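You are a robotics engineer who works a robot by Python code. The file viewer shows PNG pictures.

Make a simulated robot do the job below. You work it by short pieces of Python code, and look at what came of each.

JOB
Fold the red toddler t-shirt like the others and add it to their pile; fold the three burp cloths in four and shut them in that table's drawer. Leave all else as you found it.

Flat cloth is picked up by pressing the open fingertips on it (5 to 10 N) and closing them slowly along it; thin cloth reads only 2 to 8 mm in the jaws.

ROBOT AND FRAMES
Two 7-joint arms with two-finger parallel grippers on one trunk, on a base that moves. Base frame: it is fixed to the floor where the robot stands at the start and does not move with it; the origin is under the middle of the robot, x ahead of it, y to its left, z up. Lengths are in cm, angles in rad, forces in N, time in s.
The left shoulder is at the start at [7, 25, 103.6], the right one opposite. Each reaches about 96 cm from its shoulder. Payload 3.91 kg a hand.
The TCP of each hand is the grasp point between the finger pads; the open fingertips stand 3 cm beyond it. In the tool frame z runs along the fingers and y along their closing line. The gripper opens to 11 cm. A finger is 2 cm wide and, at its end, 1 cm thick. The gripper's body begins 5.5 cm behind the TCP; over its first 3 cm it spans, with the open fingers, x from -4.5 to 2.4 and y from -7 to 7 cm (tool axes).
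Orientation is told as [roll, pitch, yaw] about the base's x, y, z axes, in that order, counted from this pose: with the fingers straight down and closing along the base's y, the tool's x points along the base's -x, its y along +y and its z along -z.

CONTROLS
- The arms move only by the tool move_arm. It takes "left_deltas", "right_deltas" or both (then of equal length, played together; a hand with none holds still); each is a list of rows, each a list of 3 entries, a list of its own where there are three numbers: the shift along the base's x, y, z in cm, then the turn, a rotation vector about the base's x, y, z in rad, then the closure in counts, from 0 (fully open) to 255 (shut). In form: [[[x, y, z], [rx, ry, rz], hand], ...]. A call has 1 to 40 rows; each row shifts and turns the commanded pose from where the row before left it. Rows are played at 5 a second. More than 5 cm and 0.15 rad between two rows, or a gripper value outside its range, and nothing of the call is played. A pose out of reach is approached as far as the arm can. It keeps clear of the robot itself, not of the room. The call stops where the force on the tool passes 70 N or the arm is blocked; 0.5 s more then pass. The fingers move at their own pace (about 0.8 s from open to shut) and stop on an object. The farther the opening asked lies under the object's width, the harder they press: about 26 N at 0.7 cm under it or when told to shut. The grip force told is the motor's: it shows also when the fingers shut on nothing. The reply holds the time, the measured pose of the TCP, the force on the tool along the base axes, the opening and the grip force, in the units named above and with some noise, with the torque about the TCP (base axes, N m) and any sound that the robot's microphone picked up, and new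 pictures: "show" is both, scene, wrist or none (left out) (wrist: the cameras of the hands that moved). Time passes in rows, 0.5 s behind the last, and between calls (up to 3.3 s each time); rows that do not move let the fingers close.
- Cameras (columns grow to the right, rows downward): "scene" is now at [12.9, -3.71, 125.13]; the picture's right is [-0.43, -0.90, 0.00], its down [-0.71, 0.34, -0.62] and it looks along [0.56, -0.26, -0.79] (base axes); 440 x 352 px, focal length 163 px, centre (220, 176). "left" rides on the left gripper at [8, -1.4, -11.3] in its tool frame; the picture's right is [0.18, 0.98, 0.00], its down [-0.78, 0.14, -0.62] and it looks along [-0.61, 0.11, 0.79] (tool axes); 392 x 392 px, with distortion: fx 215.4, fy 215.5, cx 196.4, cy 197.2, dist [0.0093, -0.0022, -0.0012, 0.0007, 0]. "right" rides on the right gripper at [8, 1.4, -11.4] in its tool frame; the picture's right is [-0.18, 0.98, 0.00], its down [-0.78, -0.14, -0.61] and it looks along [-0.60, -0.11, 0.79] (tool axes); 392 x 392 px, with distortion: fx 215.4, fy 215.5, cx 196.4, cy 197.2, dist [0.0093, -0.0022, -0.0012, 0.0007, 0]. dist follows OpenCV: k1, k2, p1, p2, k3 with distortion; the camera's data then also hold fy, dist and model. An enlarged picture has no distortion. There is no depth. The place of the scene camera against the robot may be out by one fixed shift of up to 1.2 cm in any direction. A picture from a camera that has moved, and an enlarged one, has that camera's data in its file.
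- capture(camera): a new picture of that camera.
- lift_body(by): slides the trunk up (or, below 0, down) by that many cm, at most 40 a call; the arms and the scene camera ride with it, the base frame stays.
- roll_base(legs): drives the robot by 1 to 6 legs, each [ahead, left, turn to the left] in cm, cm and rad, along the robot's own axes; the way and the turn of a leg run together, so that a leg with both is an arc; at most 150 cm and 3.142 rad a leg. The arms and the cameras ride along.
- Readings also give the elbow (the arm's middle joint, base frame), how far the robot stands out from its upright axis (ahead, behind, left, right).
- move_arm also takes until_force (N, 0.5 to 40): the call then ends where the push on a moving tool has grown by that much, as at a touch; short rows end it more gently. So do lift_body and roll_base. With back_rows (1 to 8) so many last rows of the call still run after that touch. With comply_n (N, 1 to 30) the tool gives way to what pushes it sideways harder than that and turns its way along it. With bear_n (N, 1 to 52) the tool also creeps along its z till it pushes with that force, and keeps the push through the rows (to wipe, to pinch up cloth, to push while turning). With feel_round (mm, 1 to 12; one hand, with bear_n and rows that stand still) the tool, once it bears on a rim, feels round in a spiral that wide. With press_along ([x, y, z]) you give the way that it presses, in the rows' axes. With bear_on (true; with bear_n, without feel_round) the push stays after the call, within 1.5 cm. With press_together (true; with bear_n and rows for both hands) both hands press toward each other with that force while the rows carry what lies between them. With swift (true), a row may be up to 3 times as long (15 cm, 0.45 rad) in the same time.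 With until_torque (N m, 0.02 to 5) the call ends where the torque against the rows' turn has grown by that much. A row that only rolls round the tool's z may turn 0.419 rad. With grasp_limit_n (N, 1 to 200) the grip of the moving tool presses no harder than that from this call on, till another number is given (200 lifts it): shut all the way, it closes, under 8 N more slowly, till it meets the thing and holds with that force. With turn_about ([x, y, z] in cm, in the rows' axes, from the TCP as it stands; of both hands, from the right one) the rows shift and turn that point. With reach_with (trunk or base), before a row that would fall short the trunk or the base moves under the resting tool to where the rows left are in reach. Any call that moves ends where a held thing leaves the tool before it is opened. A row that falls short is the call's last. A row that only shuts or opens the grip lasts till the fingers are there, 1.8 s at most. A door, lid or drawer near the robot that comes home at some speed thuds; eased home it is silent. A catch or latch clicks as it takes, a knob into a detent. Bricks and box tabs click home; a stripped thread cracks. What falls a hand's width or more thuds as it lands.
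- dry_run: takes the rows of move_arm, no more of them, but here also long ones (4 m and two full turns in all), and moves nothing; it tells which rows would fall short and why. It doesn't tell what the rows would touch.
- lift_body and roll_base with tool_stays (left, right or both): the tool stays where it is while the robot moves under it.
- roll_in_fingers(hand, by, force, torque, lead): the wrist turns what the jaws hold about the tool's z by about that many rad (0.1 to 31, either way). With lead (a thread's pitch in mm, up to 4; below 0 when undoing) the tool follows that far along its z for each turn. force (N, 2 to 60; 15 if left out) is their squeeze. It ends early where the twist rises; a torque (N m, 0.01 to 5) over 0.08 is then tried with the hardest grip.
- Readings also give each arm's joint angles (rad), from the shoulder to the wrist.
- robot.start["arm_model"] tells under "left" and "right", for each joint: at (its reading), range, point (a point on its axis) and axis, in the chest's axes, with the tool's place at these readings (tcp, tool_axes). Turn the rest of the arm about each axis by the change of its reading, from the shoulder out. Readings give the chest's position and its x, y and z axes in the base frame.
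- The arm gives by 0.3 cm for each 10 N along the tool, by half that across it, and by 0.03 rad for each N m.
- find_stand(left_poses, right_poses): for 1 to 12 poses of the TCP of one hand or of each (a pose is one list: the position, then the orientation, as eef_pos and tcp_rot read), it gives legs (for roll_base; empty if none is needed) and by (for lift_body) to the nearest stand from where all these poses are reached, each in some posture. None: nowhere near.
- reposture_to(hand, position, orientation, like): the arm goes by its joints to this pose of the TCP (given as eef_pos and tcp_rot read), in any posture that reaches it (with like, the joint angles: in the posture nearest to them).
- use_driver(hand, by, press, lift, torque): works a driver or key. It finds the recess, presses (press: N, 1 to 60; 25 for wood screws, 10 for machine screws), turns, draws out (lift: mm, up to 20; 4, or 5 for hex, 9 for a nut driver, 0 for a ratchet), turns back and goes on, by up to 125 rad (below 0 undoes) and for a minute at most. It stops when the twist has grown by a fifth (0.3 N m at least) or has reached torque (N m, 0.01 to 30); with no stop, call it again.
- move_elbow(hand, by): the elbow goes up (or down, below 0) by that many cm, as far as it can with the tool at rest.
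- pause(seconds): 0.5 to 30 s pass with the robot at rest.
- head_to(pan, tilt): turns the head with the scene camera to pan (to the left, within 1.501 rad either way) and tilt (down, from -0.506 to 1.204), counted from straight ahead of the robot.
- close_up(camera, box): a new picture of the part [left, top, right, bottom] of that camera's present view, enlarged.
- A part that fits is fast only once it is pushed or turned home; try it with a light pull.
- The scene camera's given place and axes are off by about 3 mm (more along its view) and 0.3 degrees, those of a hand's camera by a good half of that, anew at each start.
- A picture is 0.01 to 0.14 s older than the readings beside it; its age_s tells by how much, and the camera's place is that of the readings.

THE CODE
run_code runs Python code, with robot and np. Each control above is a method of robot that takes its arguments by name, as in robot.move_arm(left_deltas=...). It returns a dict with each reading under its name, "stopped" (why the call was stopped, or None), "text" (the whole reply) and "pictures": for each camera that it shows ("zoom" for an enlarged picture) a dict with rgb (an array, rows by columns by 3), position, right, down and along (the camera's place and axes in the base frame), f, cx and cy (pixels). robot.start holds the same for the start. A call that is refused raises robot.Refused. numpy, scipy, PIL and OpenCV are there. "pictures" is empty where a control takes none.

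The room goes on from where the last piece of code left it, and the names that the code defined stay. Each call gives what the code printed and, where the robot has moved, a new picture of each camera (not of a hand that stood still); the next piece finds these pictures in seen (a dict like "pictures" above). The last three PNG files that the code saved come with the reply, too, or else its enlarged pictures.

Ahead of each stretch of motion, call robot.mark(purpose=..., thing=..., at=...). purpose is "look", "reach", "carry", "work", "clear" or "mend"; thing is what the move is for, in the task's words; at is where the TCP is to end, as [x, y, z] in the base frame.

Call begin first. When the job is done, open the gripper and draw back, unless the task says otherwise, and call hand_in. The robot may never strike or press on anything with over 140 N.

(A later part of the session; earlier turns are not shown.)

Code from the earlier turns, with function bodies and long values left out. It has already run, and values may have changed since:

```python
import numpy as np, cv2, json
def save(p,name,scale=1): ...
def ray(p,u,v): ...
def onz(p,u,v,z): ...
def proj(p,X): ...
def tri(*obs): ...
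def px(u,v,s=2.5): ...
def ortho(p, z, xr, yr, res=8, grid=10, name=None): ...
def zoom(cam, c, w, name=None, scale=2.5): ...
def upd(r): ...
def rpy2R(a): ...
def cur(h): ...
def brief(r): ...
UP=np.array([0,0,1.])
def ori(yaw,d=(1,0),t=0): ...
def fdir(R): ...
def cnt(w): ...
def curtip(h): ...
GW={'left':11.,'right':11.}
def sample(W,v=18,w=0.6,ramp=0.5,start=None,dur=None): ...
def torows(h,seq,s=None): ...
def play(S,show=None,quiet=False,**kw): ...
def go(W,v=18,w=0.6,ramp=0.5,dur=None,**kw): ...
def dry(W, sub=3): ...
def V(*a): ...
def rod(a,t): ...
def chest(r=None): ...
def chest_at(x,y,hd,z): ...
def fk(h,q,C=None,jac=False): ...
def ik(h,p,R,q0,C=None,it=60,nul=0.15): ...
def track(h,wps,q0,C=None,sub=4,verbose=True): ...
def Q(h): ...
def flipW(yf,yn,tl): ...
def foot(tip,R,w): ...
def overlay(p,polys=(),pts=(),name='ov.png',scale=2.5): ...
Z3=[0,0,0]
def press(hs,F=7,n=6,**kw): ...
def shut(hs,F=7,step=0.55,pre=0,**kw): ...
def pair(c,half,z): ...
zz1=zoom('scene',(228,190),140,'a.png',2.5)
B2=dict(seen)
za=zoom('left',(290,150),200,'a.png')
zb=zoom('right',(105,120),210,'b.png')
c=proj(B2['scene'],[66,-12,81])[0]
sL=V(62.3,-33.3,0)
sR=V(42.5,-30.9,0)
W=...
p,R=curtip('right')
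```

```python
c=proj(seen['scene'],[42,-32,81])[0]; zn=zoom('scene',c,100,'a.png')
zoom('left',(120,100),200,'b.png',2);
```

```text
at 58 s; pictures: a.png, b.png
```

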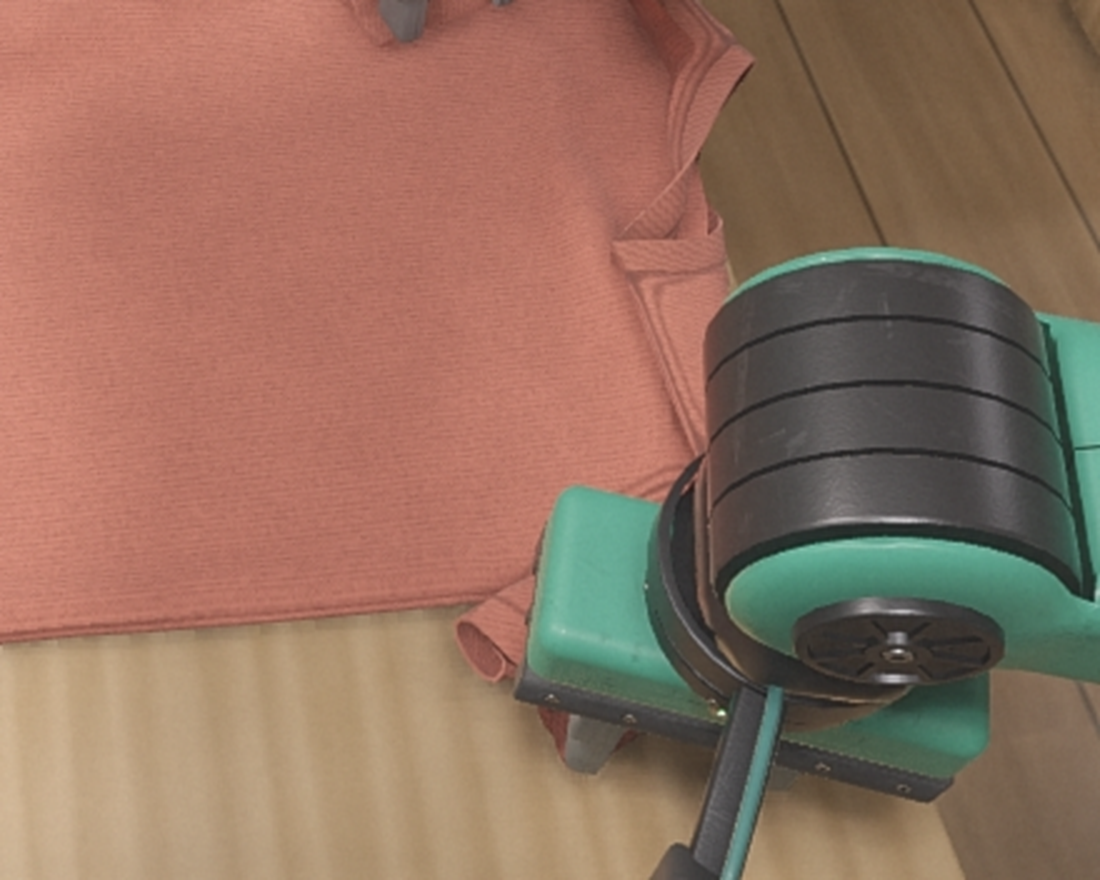

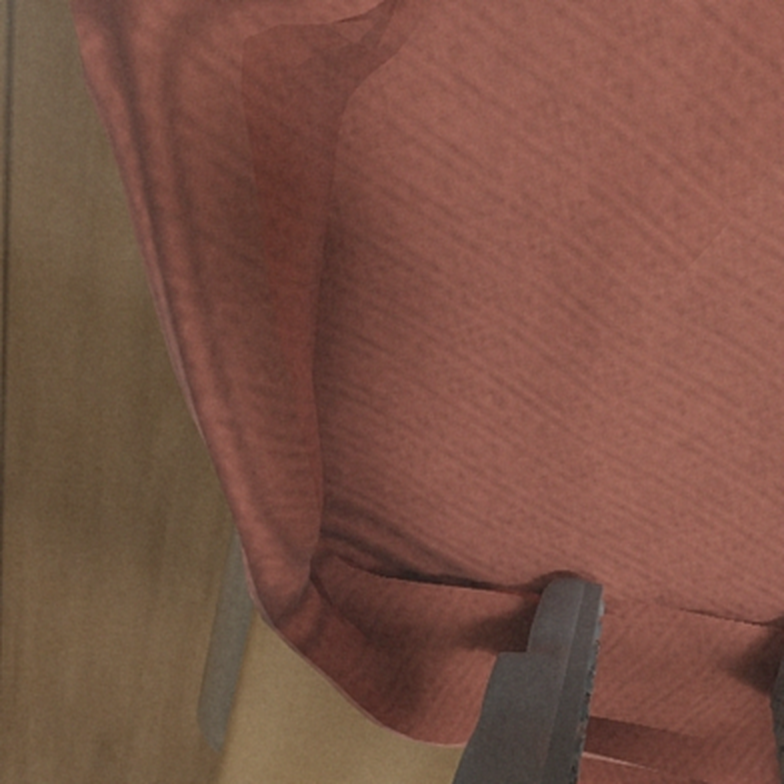

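```python
p,R=curtip('right')
r=go({'right':[(V(27.6,-36.2,80.35),ori(-26),3.4)]},v=4)
zoom('right',(196,150),230,'a.png',2);
```

```text
t 59.8 stopped None base [5.12, -9.73, -0.475] chest z 117.55
  left [62.24, -33.31, 83.81] [0.003, 0.0, 0.25] F [0.7, 1.6, 6.5] w 3.45 gf 0.2 q [ 1.51  0.34 -1.87  1.47 -1.6   1.25 -1.27] elb [61.79, 2.01, 114.71]
  right [27.56, -36.22, 83.41] [0.0, 0.002, -0.461] F [0.8, 0.8, 1.6] w 3.47 gf 0.1 q [ 0.99  0.73 -1.53  2.41  1.02 -1.65  1.63] elb [11.42, -69.39, 100.59]
   ["right joints allow a turn about the tool's z of: [1.571, -5.061]"]
at 60 s; pictures: scene, right, a.png
```

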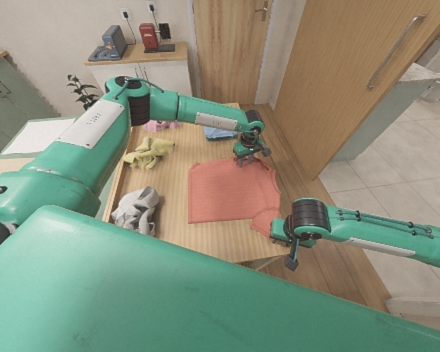

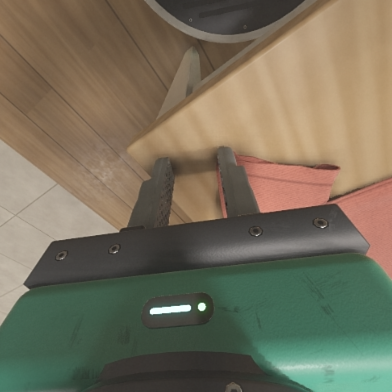

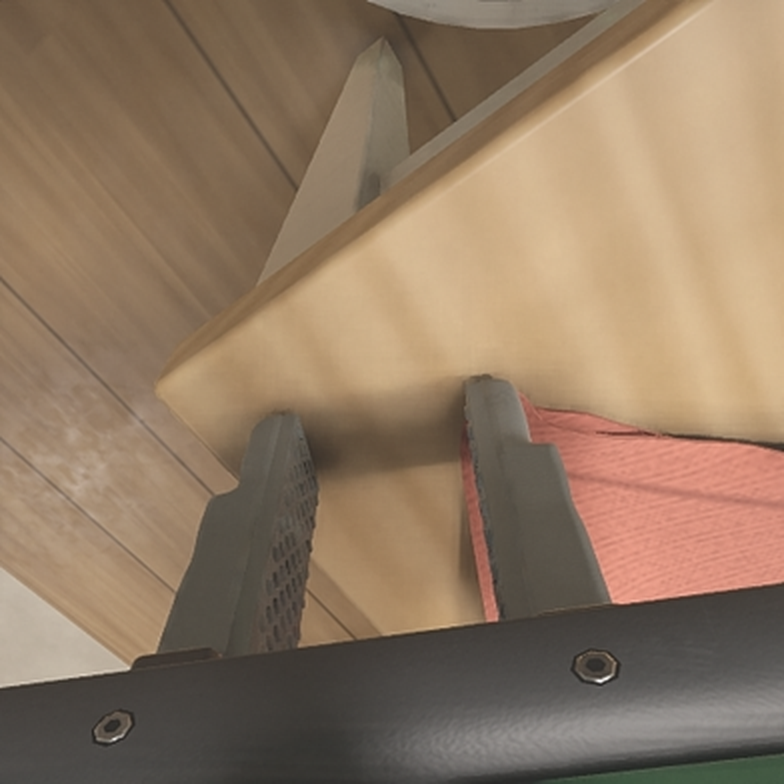

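```python
zs3=zoom('scene',(240,200),130,'a.png')
ortho(zs3,80.4,(22,80),(-50,0),res=16,grid=5,name='o1.png')
Rr=seen['right']
print(onz(Rr,340,169,80.4),onz(Rr,236,153,80.4),onz(Rr,217,167,80.4),onz(Rr,327,199,80.4))
```

```text
[ 34.35 -27.62  80.4 ] [ 28.47 -33.28  80.4 ] [ 28.62 -35.02  80.4 ] [ 36.74 -29.27  80.4 ]
at 60 s; pictures: a.png, o1.png
```

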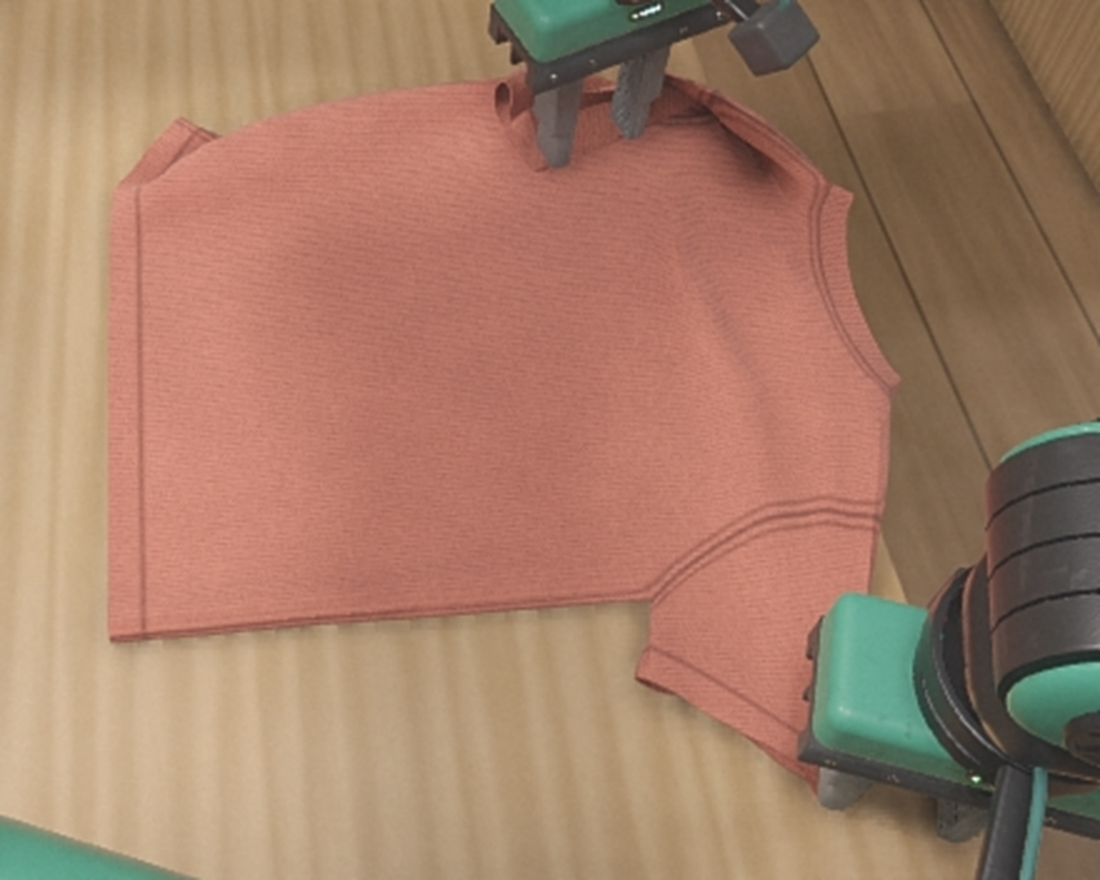

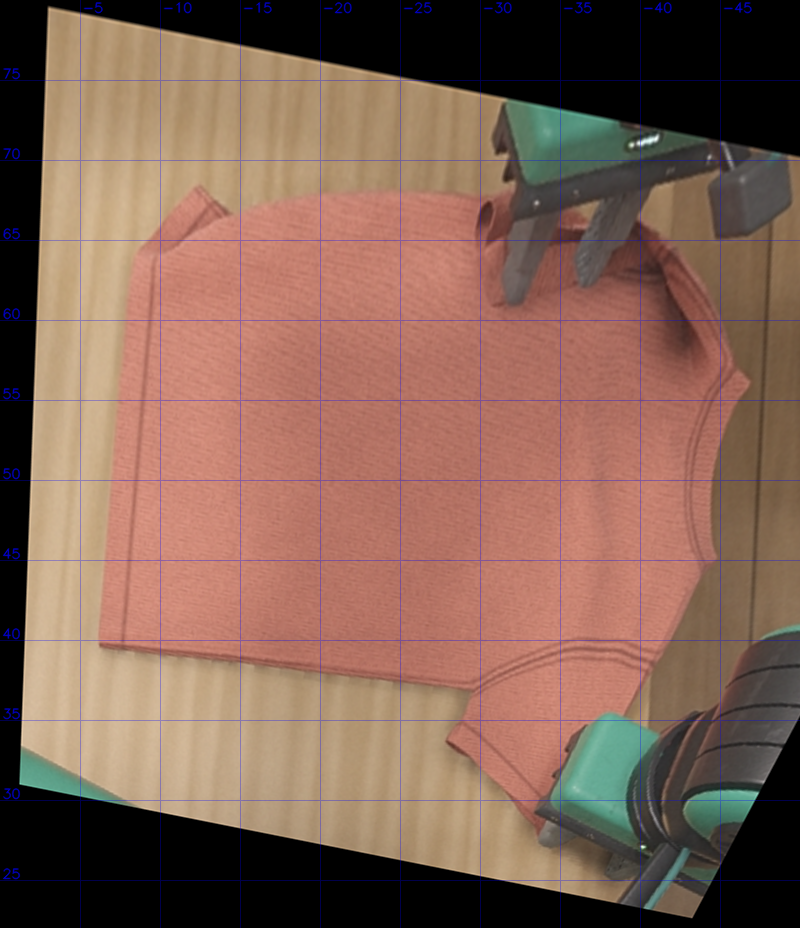

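```python
def pinch(hs,F=7,n=6,step=0.55,**kw):
    r=upd(robot.move_arm(**{h+'_deltas':[[Z3,Z3,int(round(cnt(GW[h])))]]*n for h in hs},bear_n=F,**kw))
    print('press',[(h,r[h+'_eef_pos'][2],r[h+'_wrist_force']) for h in hs],r['stopped'])
    m=int(np.ceil(max(GW[h] for h in hs)/step))
    a={h+'_deltas':[[Z3,Z3,int(round(cnt(GW[h]*(1-(i+1)/m))))] for i in range(m)]+[[Z3,Z3,255]] for h in hs}
    r=upd(robot.move_arm(**a,bear_n=F,**kw))
    if r['stopped']:
        print('  (',r['stopped'][:70],')')
        r=upd(robot.move_arm(**{h+'_deltas':[[Z3,Z3,255]]*2 for h in hs}))
    for h in hs: GW[h]=0.
    brief(r); return r
g=V(32.4,-32.0,0)
robot.mark(purpose='reach',thing='near cuff of the red t-shirt',at=(g+83.4*UP).tolist())
r=go({'right':[(V(28,-35.8,82.6),ori(-28),3.8),(g+82.6*UP,ori(-37),4),(g+81.2*UP,ori(-37),4)]},v=8)
overlay(robot.capture(camera='right')['pictures']['right'],foot(g+80.4*UP,ori(-37),4),name='a.png',scale=2)
dry({'left':[(V(70,-35,80.6),ori(20),3),(V(76.8,-40.3,80.4),ori(25),3)]});
```

```text
t 61.9 stopped None base [5.11, -9.73, -0.475] chest z 117.51
  left [62.24, -33.31, 83.8] [0.003, 0.0, 0.25] F [0.6, 1.4, 6.6] w 3.45 gf 0.0 q [ 1.51  0.34 -1.87  1.48 -1.6   1.25 -1.27] elb [61.79, 2.01, 114.71]
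  right [32.42, -32.04, 84.1] [-0.002, 0.002, -0.642] F [0.1, 0.2, -0.1] w 4.07 gf 0.1 q [ 1.01  0.54 -1.49  2.29  1.06 -1.72  1.86] elb [17.61, -65.7, 98.81]
   ["right joints allow a turn about the tool's z of: [1.222, -5.236]"]
every row is in reach
at 62 s; pictures: scene, right, a.png
```

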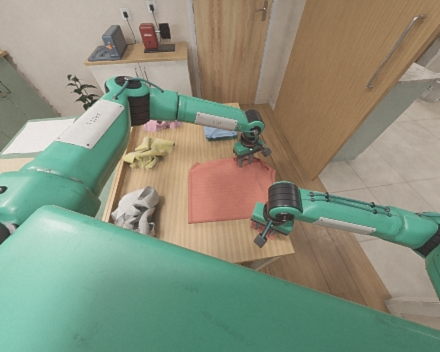

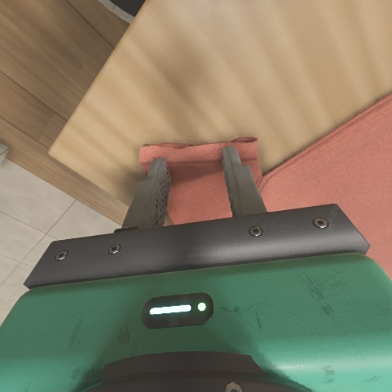

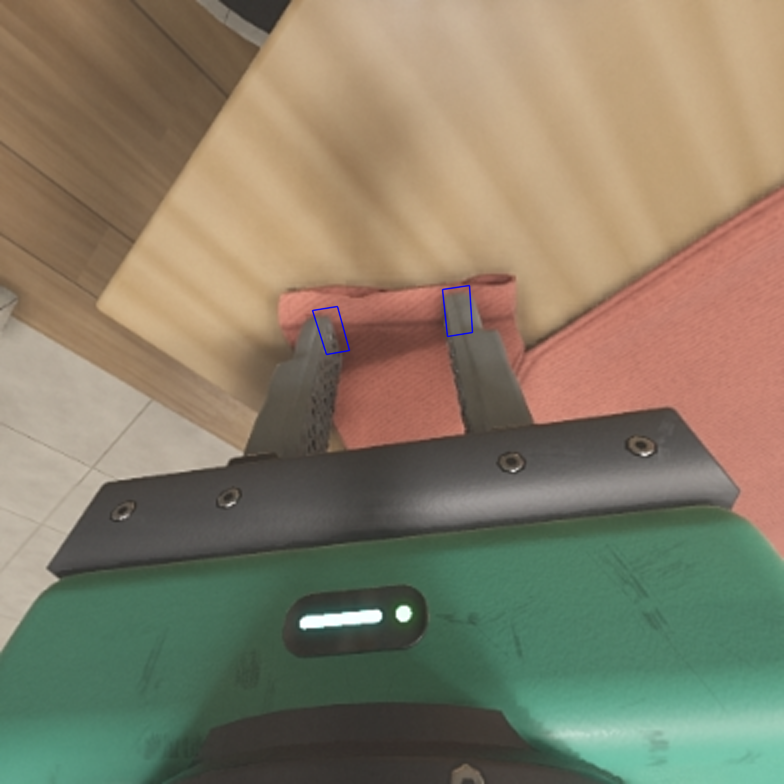

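```python
r=pinch(['right'])
robot.mark(purpose='mend',thing='smooth out the far sleeve',at=[76.5,-40,83.4])
r=go({'left':[(V(62.8,-33.35,81.15),ori(14),3.4),(V(66,-33.8,81.0),ori(17),3.4),(V(70.5,-35.2,80.55),ori(21),3.4),(V(76.3,-39.8,80.38),ori(25),3.4)]},v=4.5)
zoom('left',(196,150),230,'a.png',2);
zs3=zoom('scene',(235,180),140,'b.png')
```

```text
press [('right', 83.38, [0.3, 0.3, 7.4])] None
t 71.8 stopped None base [5.11, -9.73, -0.475] chest z 117.51
  left [62.24, -33.27, 83.8] [0.002, 0.0, 0.249] F [0.7, 0.1, 7.0] w 3.45 gf 0.0 q [ 1.51  0.34 -1.87  1.48 -1.6   1.25 -1.27] elb [61.9, 2.11, 114.7]
  right [32.4, -32.04, 83.38] [0.004, 0.0, -0.64] F [0.7, 0.3, 6.5] w 0.57 gf 3.7 q [ 1.    0.55 -1.5   2.28  1.04 -1.7   1.84] elb [17.31, -65.6, 98.5]
   ["right joints allow a turn about the tool's z of: [1.396, -5.236]"]
t 76.3 stopped None base [5.12, -9.73, -0.475] chest z 117.51
  left [76.22, -39.77, 83.49] [0.012, 0.007, 0.431] F [-4.1, 2.9, 9.7] w 3.52 gf 1.9 q [ 1.43  0.05 -1.78  0.66 -1.48  1.34 -1.62] elb [57.81, -8.8, 111.5]
  right [32.42, -32.07, 83.39] [0.005, -0.002, -0.64] F [2.4, 0.3, 6.6] w 0.57 gf 4.0 q [ 1.    0.55 -1.5   2.28  1.04 -1.7   1.84] elb [17.31, -65.6, 98.5]
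   ["left joints allow a turn about the tool's z of: [1.222, -4.538]"]
at 76 s; pictures: scene, right, left, a.png, b.png
```

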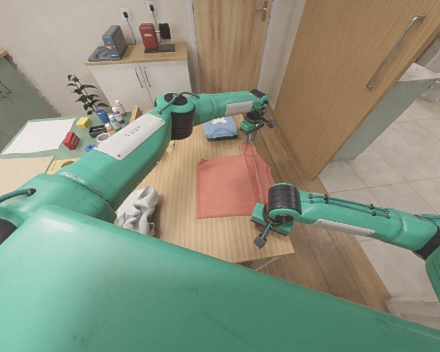

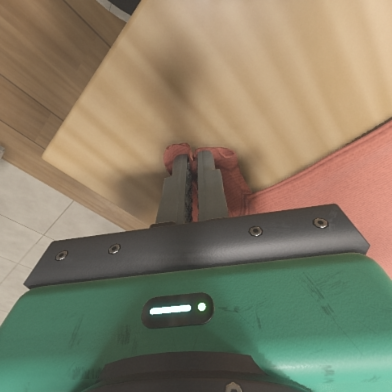

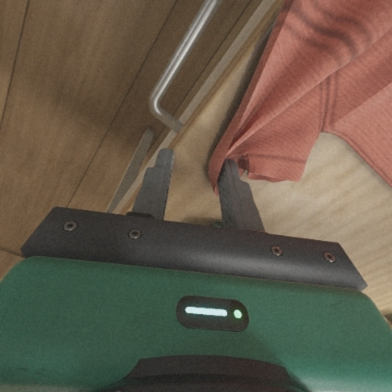

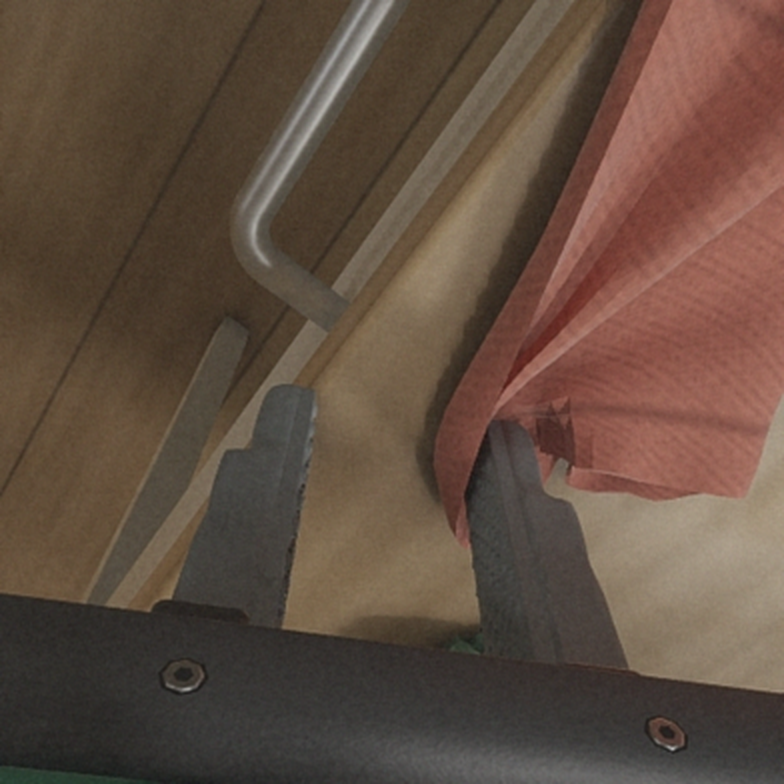

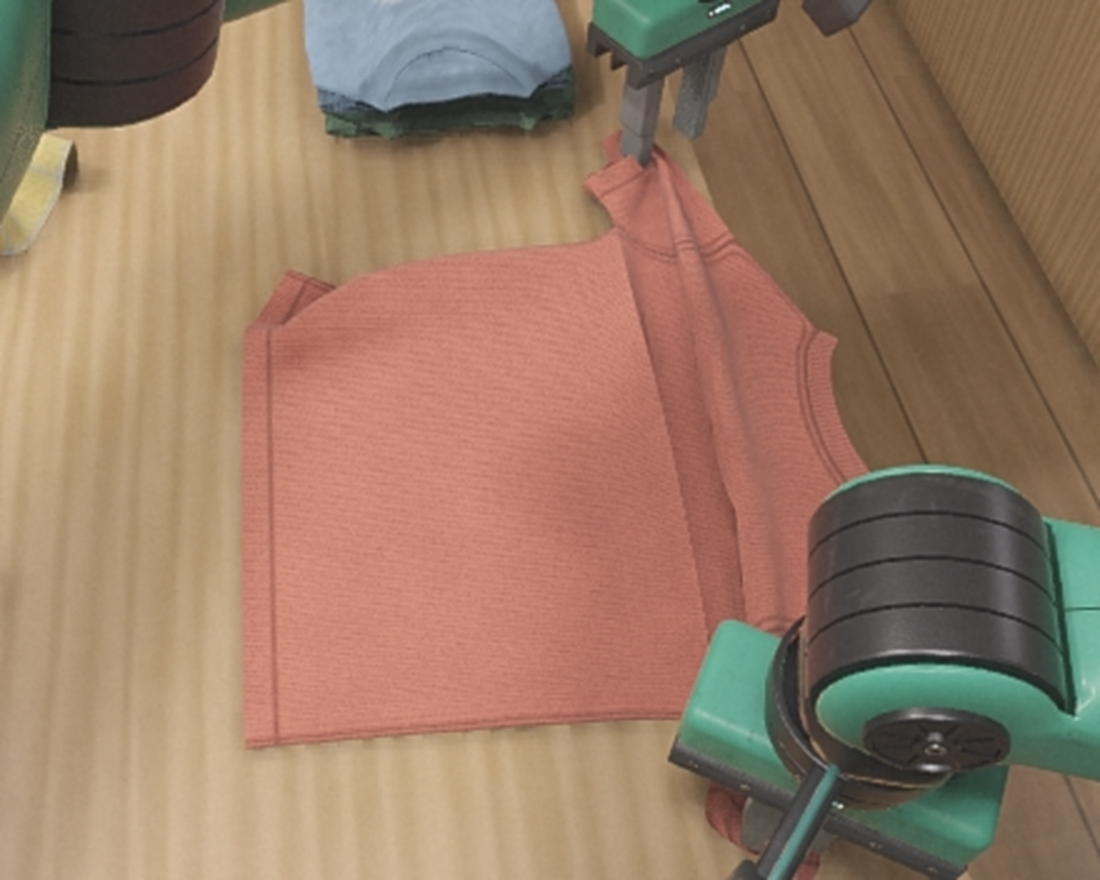

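```python
ortho(zs3,80.4,(22,85),(-52,0),res=14,grid=5,name='o1.png')
hc=onz(zs3,*px(290,271),80.8); print(hc,onz(zs3,*px(246,748),80.4))
robot.mark(purpose='mend',thing='pull out the tucked hem corner',at=[67.5,-15,88])
p,R=curtip('right')
r=go({'left':[(V(75,-39.5,80.9),ori(25),3.4),(V(74,-37,85),ori(20),3),(V(hc[0]-0.7,hc[1],86),ori(0),0)],'right':[(p,R,0)]*3},v=14)
zl3=zoom('left',(196,110),220,'a.png',2);
zs3=zoom('scene',(235,180),140,'b.png')
```

```text
[ 69.58 -15.27  80.8 ] [40.71 -9.34 80.4 ]
t 79.4 stopped None base [5.11, -9.74, -0.477] chest z 117.73
  left [69.01, -15.19, 88.62] [-0.014, -0.005, 0.005] F [0.2, 0.4, 0.4] w 0.0 gf 20.3 q [ 1.59  0.8  -1.86  1.74 -1.61  1.28 -1.72] elb [61.22, 20.1, 117.8]
  right [32.43, -32.04, 83.38] [0.002, 0.0, -0.64] F [0.1, -0.7, 7.1] w 0.55 gf 3.1 q [ 0.99  0.55 -1.5   2.28  1.04 -1.7   1.84] elb [17.21, -65.61, 98.62]
   ["left joints allow a turn about the tool's z of: [1.222, -4.712]", "right joints allow a turn about the tool's z of: [1.396, -5.236]"]
at 80 s; pictures: scene, left, o1.png, a.png, b.png
```

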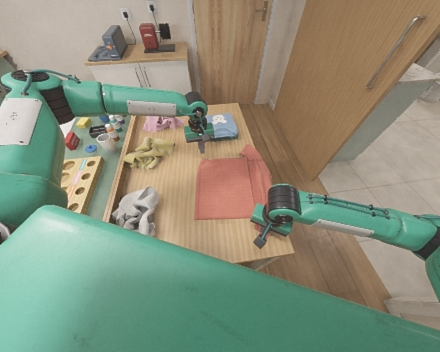

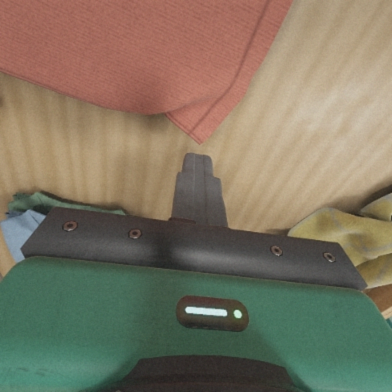

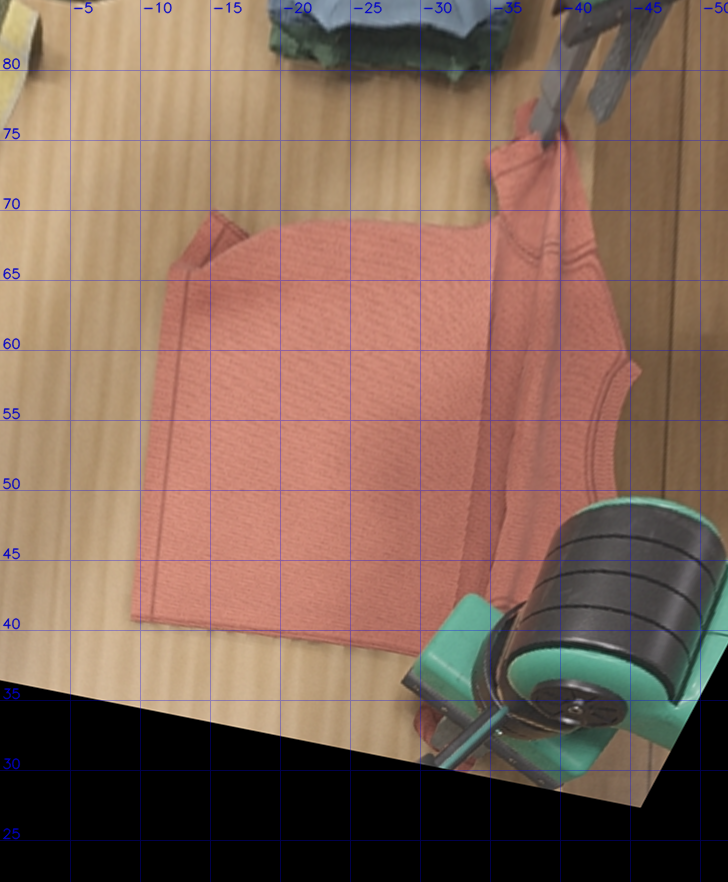

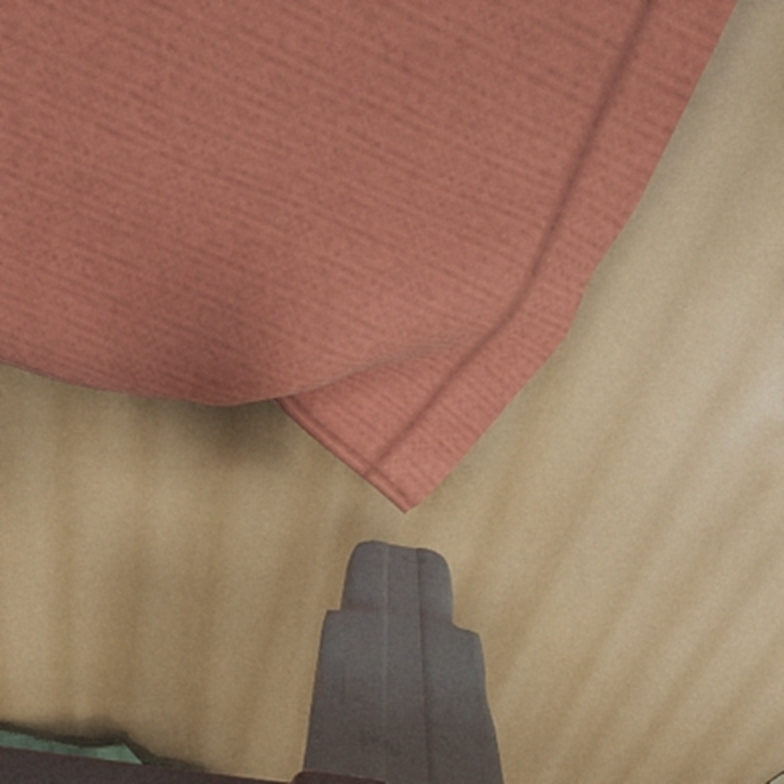

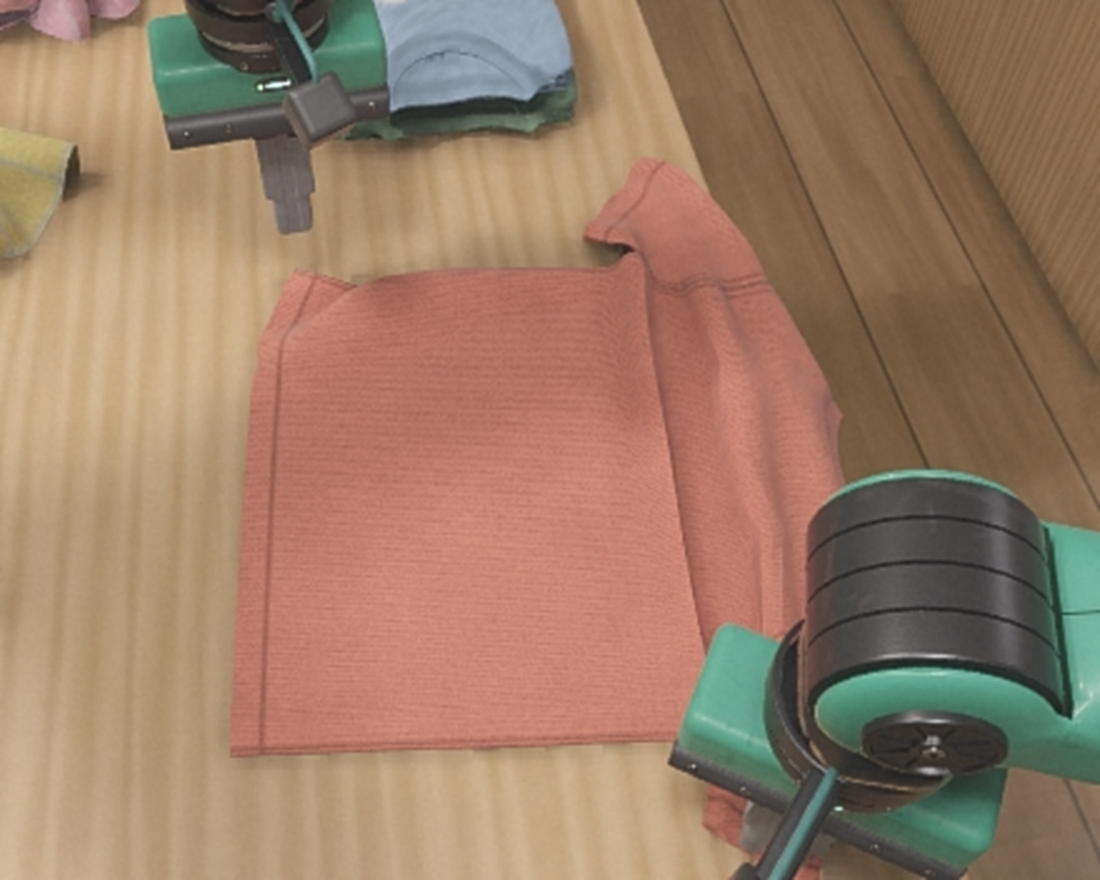

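```python
print(onz(zl3,*px(408,512,2),80.4),onz(zl3,*px(278,400,2),80.4),onz(zl3,*px(570,325,2),80.4),onz(zs3,*px(230,757),80.4),onz(zs3,*px(297,270),80.4))
r=upd(robot.move_arm(right_deltas=[[Z3,Z3,255]]*2,grasp_limit_n=200)); brief(r)
```

```text
[ 69.67 -14.76  80.4 ] [ 67.38 -18.49  80.4 ] [ 64.4  -11.96  80.4 ] [40.57 -8.48 80.4 ] [ 70.16 -15.66  80.4 ]
t 80.1 stopped None base [5.11, -9.73, -0.475] chest z 117.73
  left [69.01, -15.22, 88.63] [-0.012, -0.004, 0.005] F [0.0, 0.3, 0.6] w 0.0 gf 20.4 q [ 1.59  0.79 -1.86  1.74 -1.61  1.28 -1.72] elb [61.22, 20.1, 117.8]
  right [32.43, -32.04, 83.38] [0.002, 0.0, -0.64] F [0.1, -0.9, 7.1] w 0.55 gf 3.5 q [ 0.99  0.55 -1.5   2.28  1.04 -1.7   1.84] elb [17.21, -65.61, 98.62]
   ["right joints allow a turn about the tool's z of: [1.396, -5.236]"]
at 80 s; pictures: scene
```

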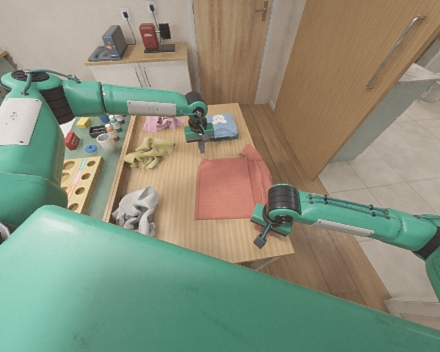

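```python
r=upd(robot.move_arm(right_deltas=[[Z3,Z3,244],[Z3,Z3,255],[Z3,Z3,255]])); brief(r)
zoom('right',(196,170),130,'b.png',2);
```

```text
t 86.2 stopped None base [5.11, -9.73, -0.475] chest z 117.73
  left [69.02, -15.23, 88.62] [-0.012, -0.004, 0.005] F [0.2, 0.4, 0.4] w 0.0 gf 20.1 q [ 1.59  0.79 -1.86  1.74 -1.61  1.28 -1.72] elb [61.22, 20.1, 117.8]
  right [32.43, -32.01, 83.47] [0.002, 0.0, -0.64] F [0.1, 0.0, 1.0] w 0.55 gf 3.0 q [ 0.99  0.55 -1.5   2.28  1.04 -1.7   1.84] elb [17.21, -65.61, 98.62]
   ["right joints allow a turn about the tool's z of: [1.396, -5.236]"]
at 86 s; pictures: scene, b.png
```

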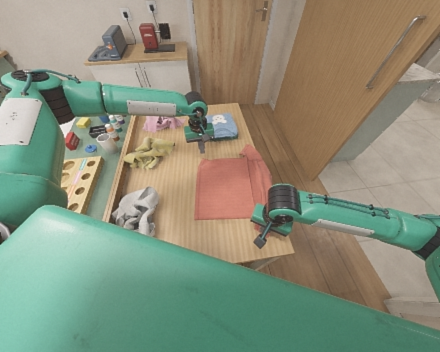

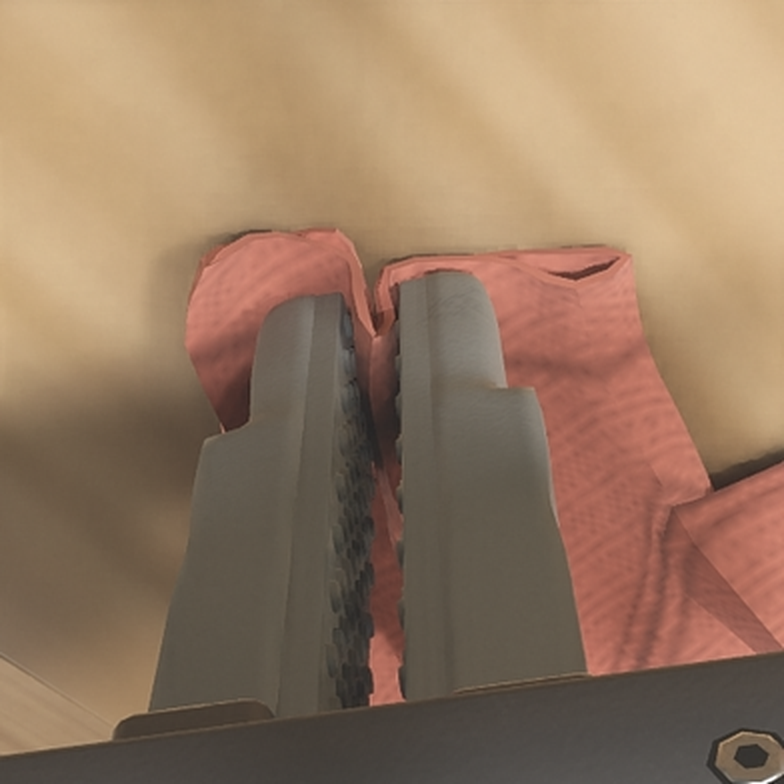

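```python
robot.mark(purpose='mend',thing='draw the red t-shirt flat by its hem corner',at=[69,-1.5,83.4])
r=go({'left':[(V(68.1,-14.8,81.1),ori(0),0)]},v=8,quiet=True)
def still(h,n): return [[Z3,Z3,int(round(cnt(GW[h])))]]*n
r=press(['left'],F=6,n=6)
p,R=curtip('left'); zt=p[2]+0.03
pr,Rr_=curtip('right')
r=go({'left':[(V(69.3,-9.5,zt),ori(0),0),(V(69.3,-1.3,zt),ori(0),0)],'right':[(V(32.5,-31.8,81.2),Rr_,0),(V(33.2,-24.2,81.2),ori(-34),0)]},v=6)
zs3=zoom('scene',(222,190),170,'b.png')
ortho(zs3,80.4,(22,85),(-50,8),res=14,grid=5,name='o1.png');
```

```text
t 89.1 stopped None base [5.11, -9.73, -0.475] chest z 117.74
  left [68.05, -14.81, 83.47] [-0.004, -0.003, -0.004] F [0.3, 0.8, 6.5] w 0.0 gf 20.3 q [ 1.51  0.78 -1.89  1.72 -1.68  1.22 -1.7 ] elb [61.2, 19.62, 115.41]
  right [32.4, -32.0, 83.46] [0.002, 0.0, -0.64] F [0.1, -0.1, 1.1] w 0.55 gf 3.0 q [ 0.99  0.55 -1.5   2.28  1.04 -1.7   1.84] elb [17.21, -65.61, 98.62]
   ["left joints allow a turn about the tool's z of: [1.222, -4.712]"]
t 92.4 stopped None base [5.11, -9.74, -0.477] chest z 117.7
  left [69.35, -1.39, 83.44] [-0.002, -0.002, -0.004] F [-0.5, -1.5, 6.0] w 0.0 gf 21.0 q [ 1.53  1.09 -1.92  1.84 -1.7   1.2  -1.89] elb [56.4, 30.81, 116.31]
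  right [33.25, -24.16, 83.85] [-0.007, 0.002, -0.6] F [0.1, 0.2, -0.1] w 0.53 gf 2.9 q [ 1.04  0.32 -1.58  2.22  1.06 -1.73  1.98] elb [24.49, -59.8, 98.2]
   ["left joints allow a turn about the tool's z of: [1.047, -4.887]", "right joints allow a turn about the tool's z of: [1.222, -5.236]"]
at 92 s; pictures: scene, right, left, b.png, o1.png
```

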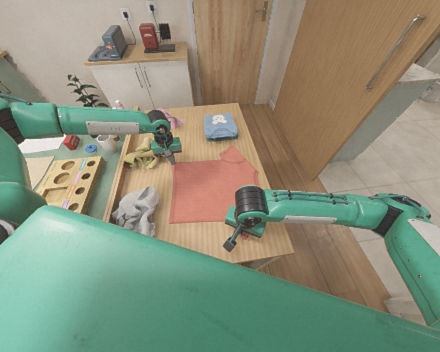

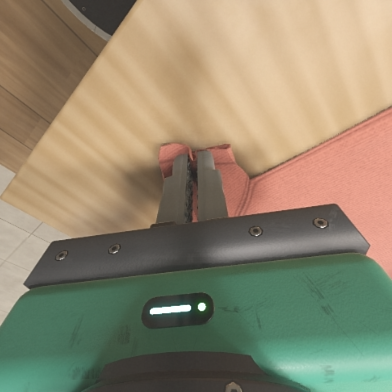

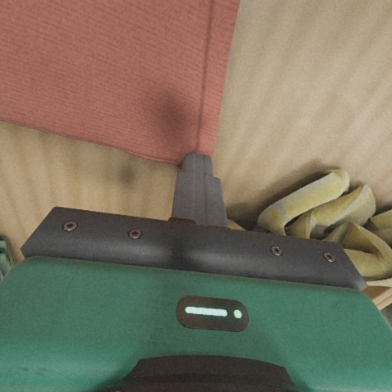

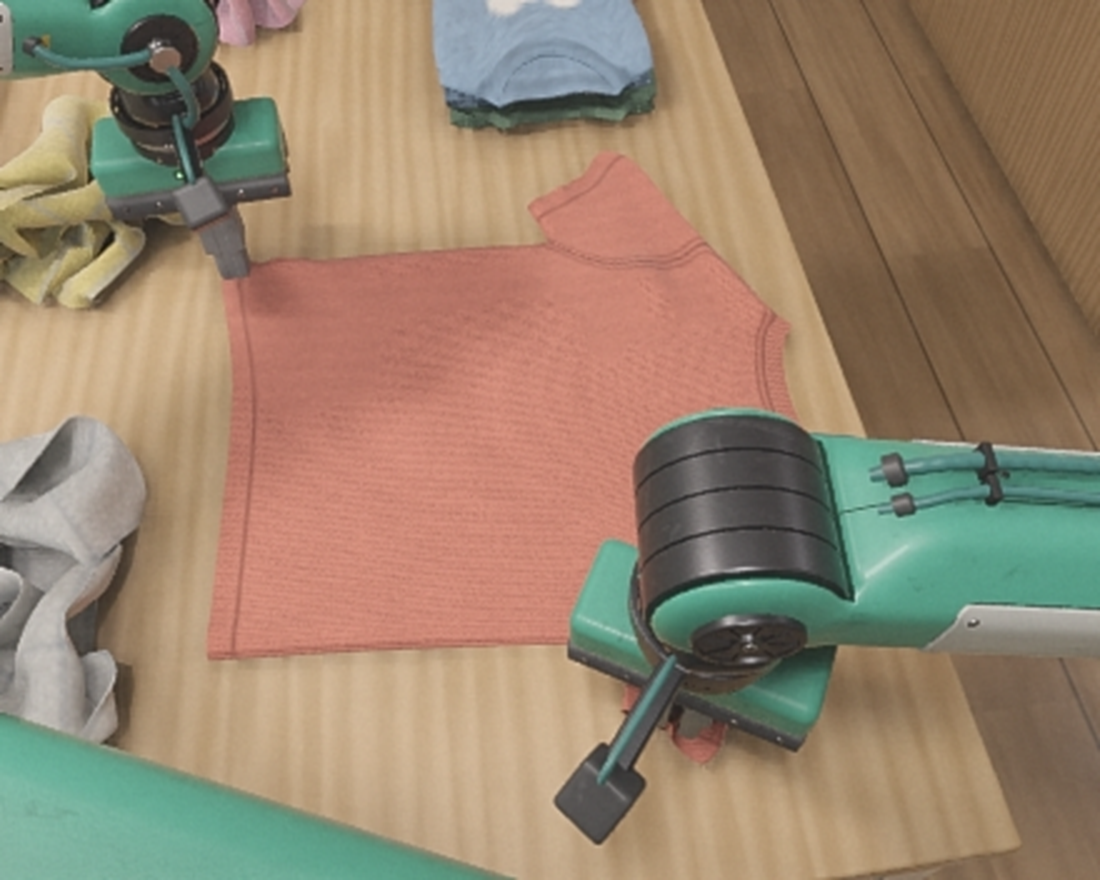

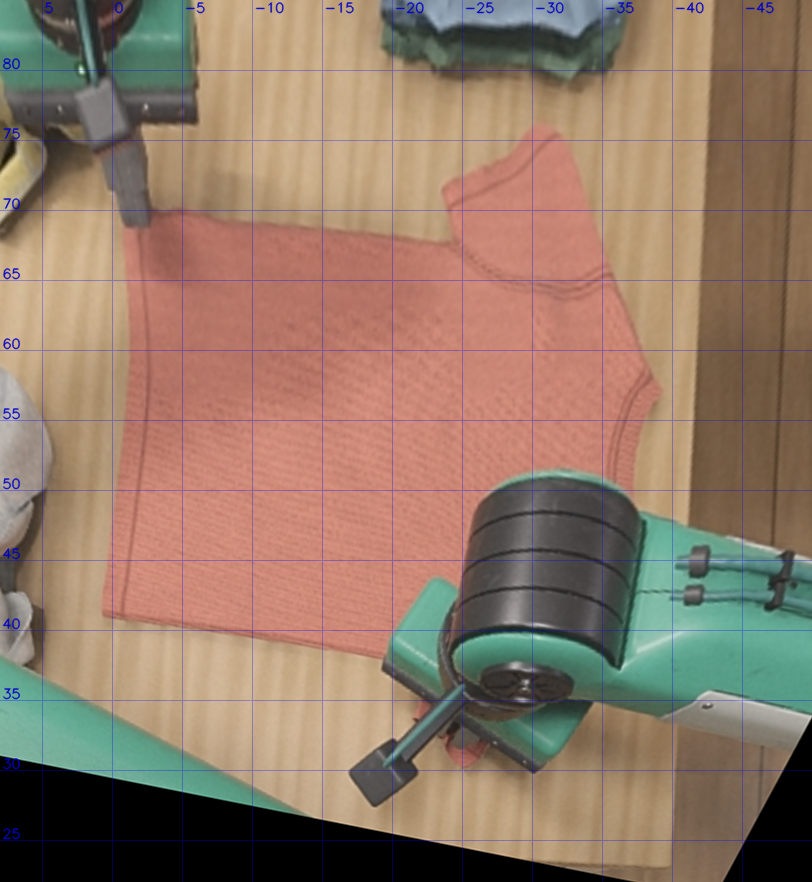

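```python
O=V(55.6,0.5,0); th=np.radians(-6.5); EL=V(np.cos(th),np.sin(th),0); EC=V(np.sin(th),-np.cos(th),0)
def sp(lat,lon,z): return O+lat*EL+lon*EC+z*UP
robot.mark(purpose='reach',thing='near hem corner of the red t-shirt',at=sp(-13.3,3.3,83.4).tolist())
r=go({'left':[(V(68.8,-1.4,84),ori(0),1),(V(60,-1.8,87),ori(-3),3.6)]},v=15,quiet=True)
r=upd(robot.roll_base(legs=[[0,0,0.35]],tool_stays='both')); brief(r)
r=upd(robot.head_to(pan=-0.1,tilt=0.95))
r=go({'left':[(sp(-13.3,3.3,84),ori(-6.5,EL,20),3.6)]},v=15)
pl=robot.capture(camera='left')['pictures']['left']
overlay(pl,foot(sp(-13.3,3.3,80.4),ori(-6.5),3.6),name='a.png',scale=2)
```

```text
t 97.7 stopped None base [4.82, -9.9, -0.123] chest z 117.77
  left [59.95, -1.44, 89.89] [0.005, 0.009, -0.035] F [-0.1, 0.4, 0.4] w 3.5 gf 0.0 q [ 1.59  0.66 -1.82  1.89 -1.63  1.34 -1.82] elb [50.1, 33.18, 117.8]
  right [33.3, -24.04, 83.83] [-0.003, -0.002, -0.587] F [-0.1, 0.2, 0.0] w 0.53 gf 2.2 q [ 0.96  0.64 -1.54  2.44  0.99 -1.72  2.21] elb [33.31, -60.82, 98.71]
t 101.2 stopped None base [4.82, -9.9, -0.123] chest z 117.77
  left [41.08, -1.25, 86.84] [0.003, -0.353, -0.112] F [0.1, 0.3, 0.3] w 3.5 gf 0.1 q [ 1.46  0.61 -2.    2.52 -2.36  1.52 -1.12] elb [50.7, 31.61, 113.1]
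  right [33.31, -24.07, 83.82] [-0.003, -0.002, -0.588] F [-0.1, 0.4, 0.3] w 0.53 gf 2.7 q [ 0.96  0.64 -1.54  2.44  0.99 -1.72  2.21] elb [33.3, -60.78, 98.8]
   ["left joints allow a turn about the tool's z of: [2.443, -4.712]"]
at 101 s; pictures: scene, left, a.png
```

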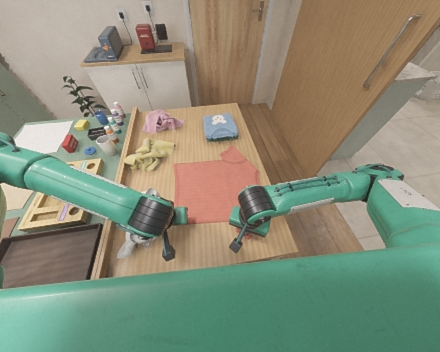

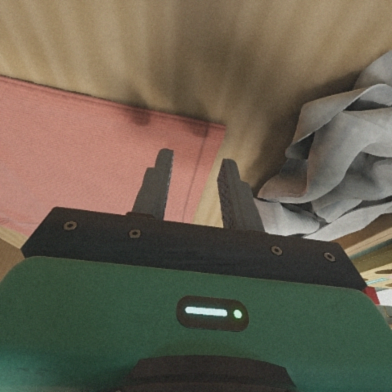

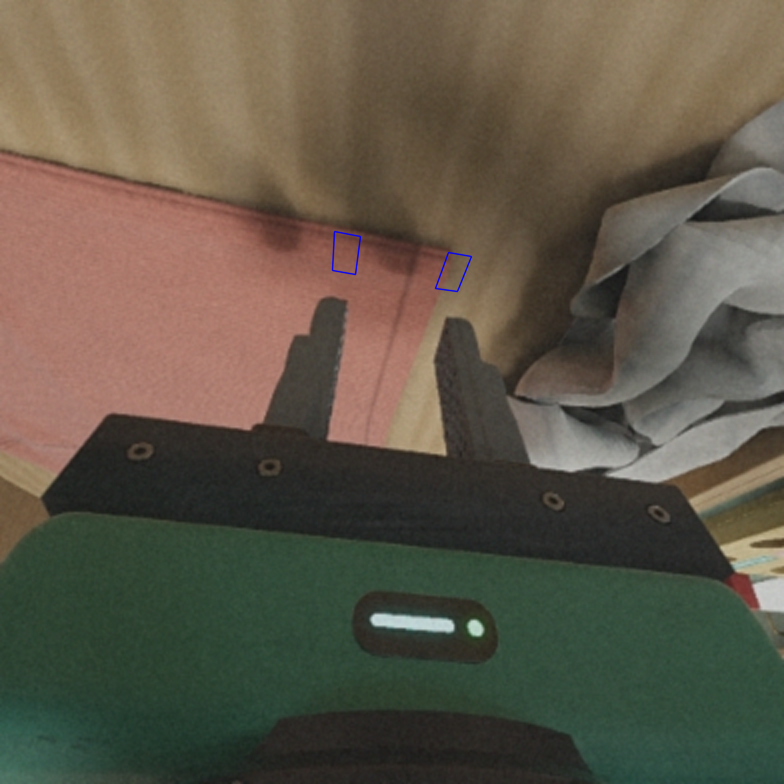

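```python
print([onz(pl,*px(*uv,2),80.4) for uv in[(448,252),(0,152),(388,440)]])
zs3=zoom('scene',(215,185),130,'b.png')
ortho(zs3,80.4,(25,85),(-48,8),res=15,grid=5,name='o1.png');
pr_=robot.capture(camera='right')['pictures']['right']
print([onz(pr_,*uv,80.4) for uv in[(249,178),(391,105)]])
```

```text
[array([41.23,  0.65, 80.4 ]), array([ 38.72, -15.47,  80.4 ]), array([58.88, -0.94, 80.4 ])]
[array([ 37.3 , -21.95,  80.4 ]), array([ 39.02, -12.12,  80.4 ])]
at 101 s; pictures: b.png, o1.png
```

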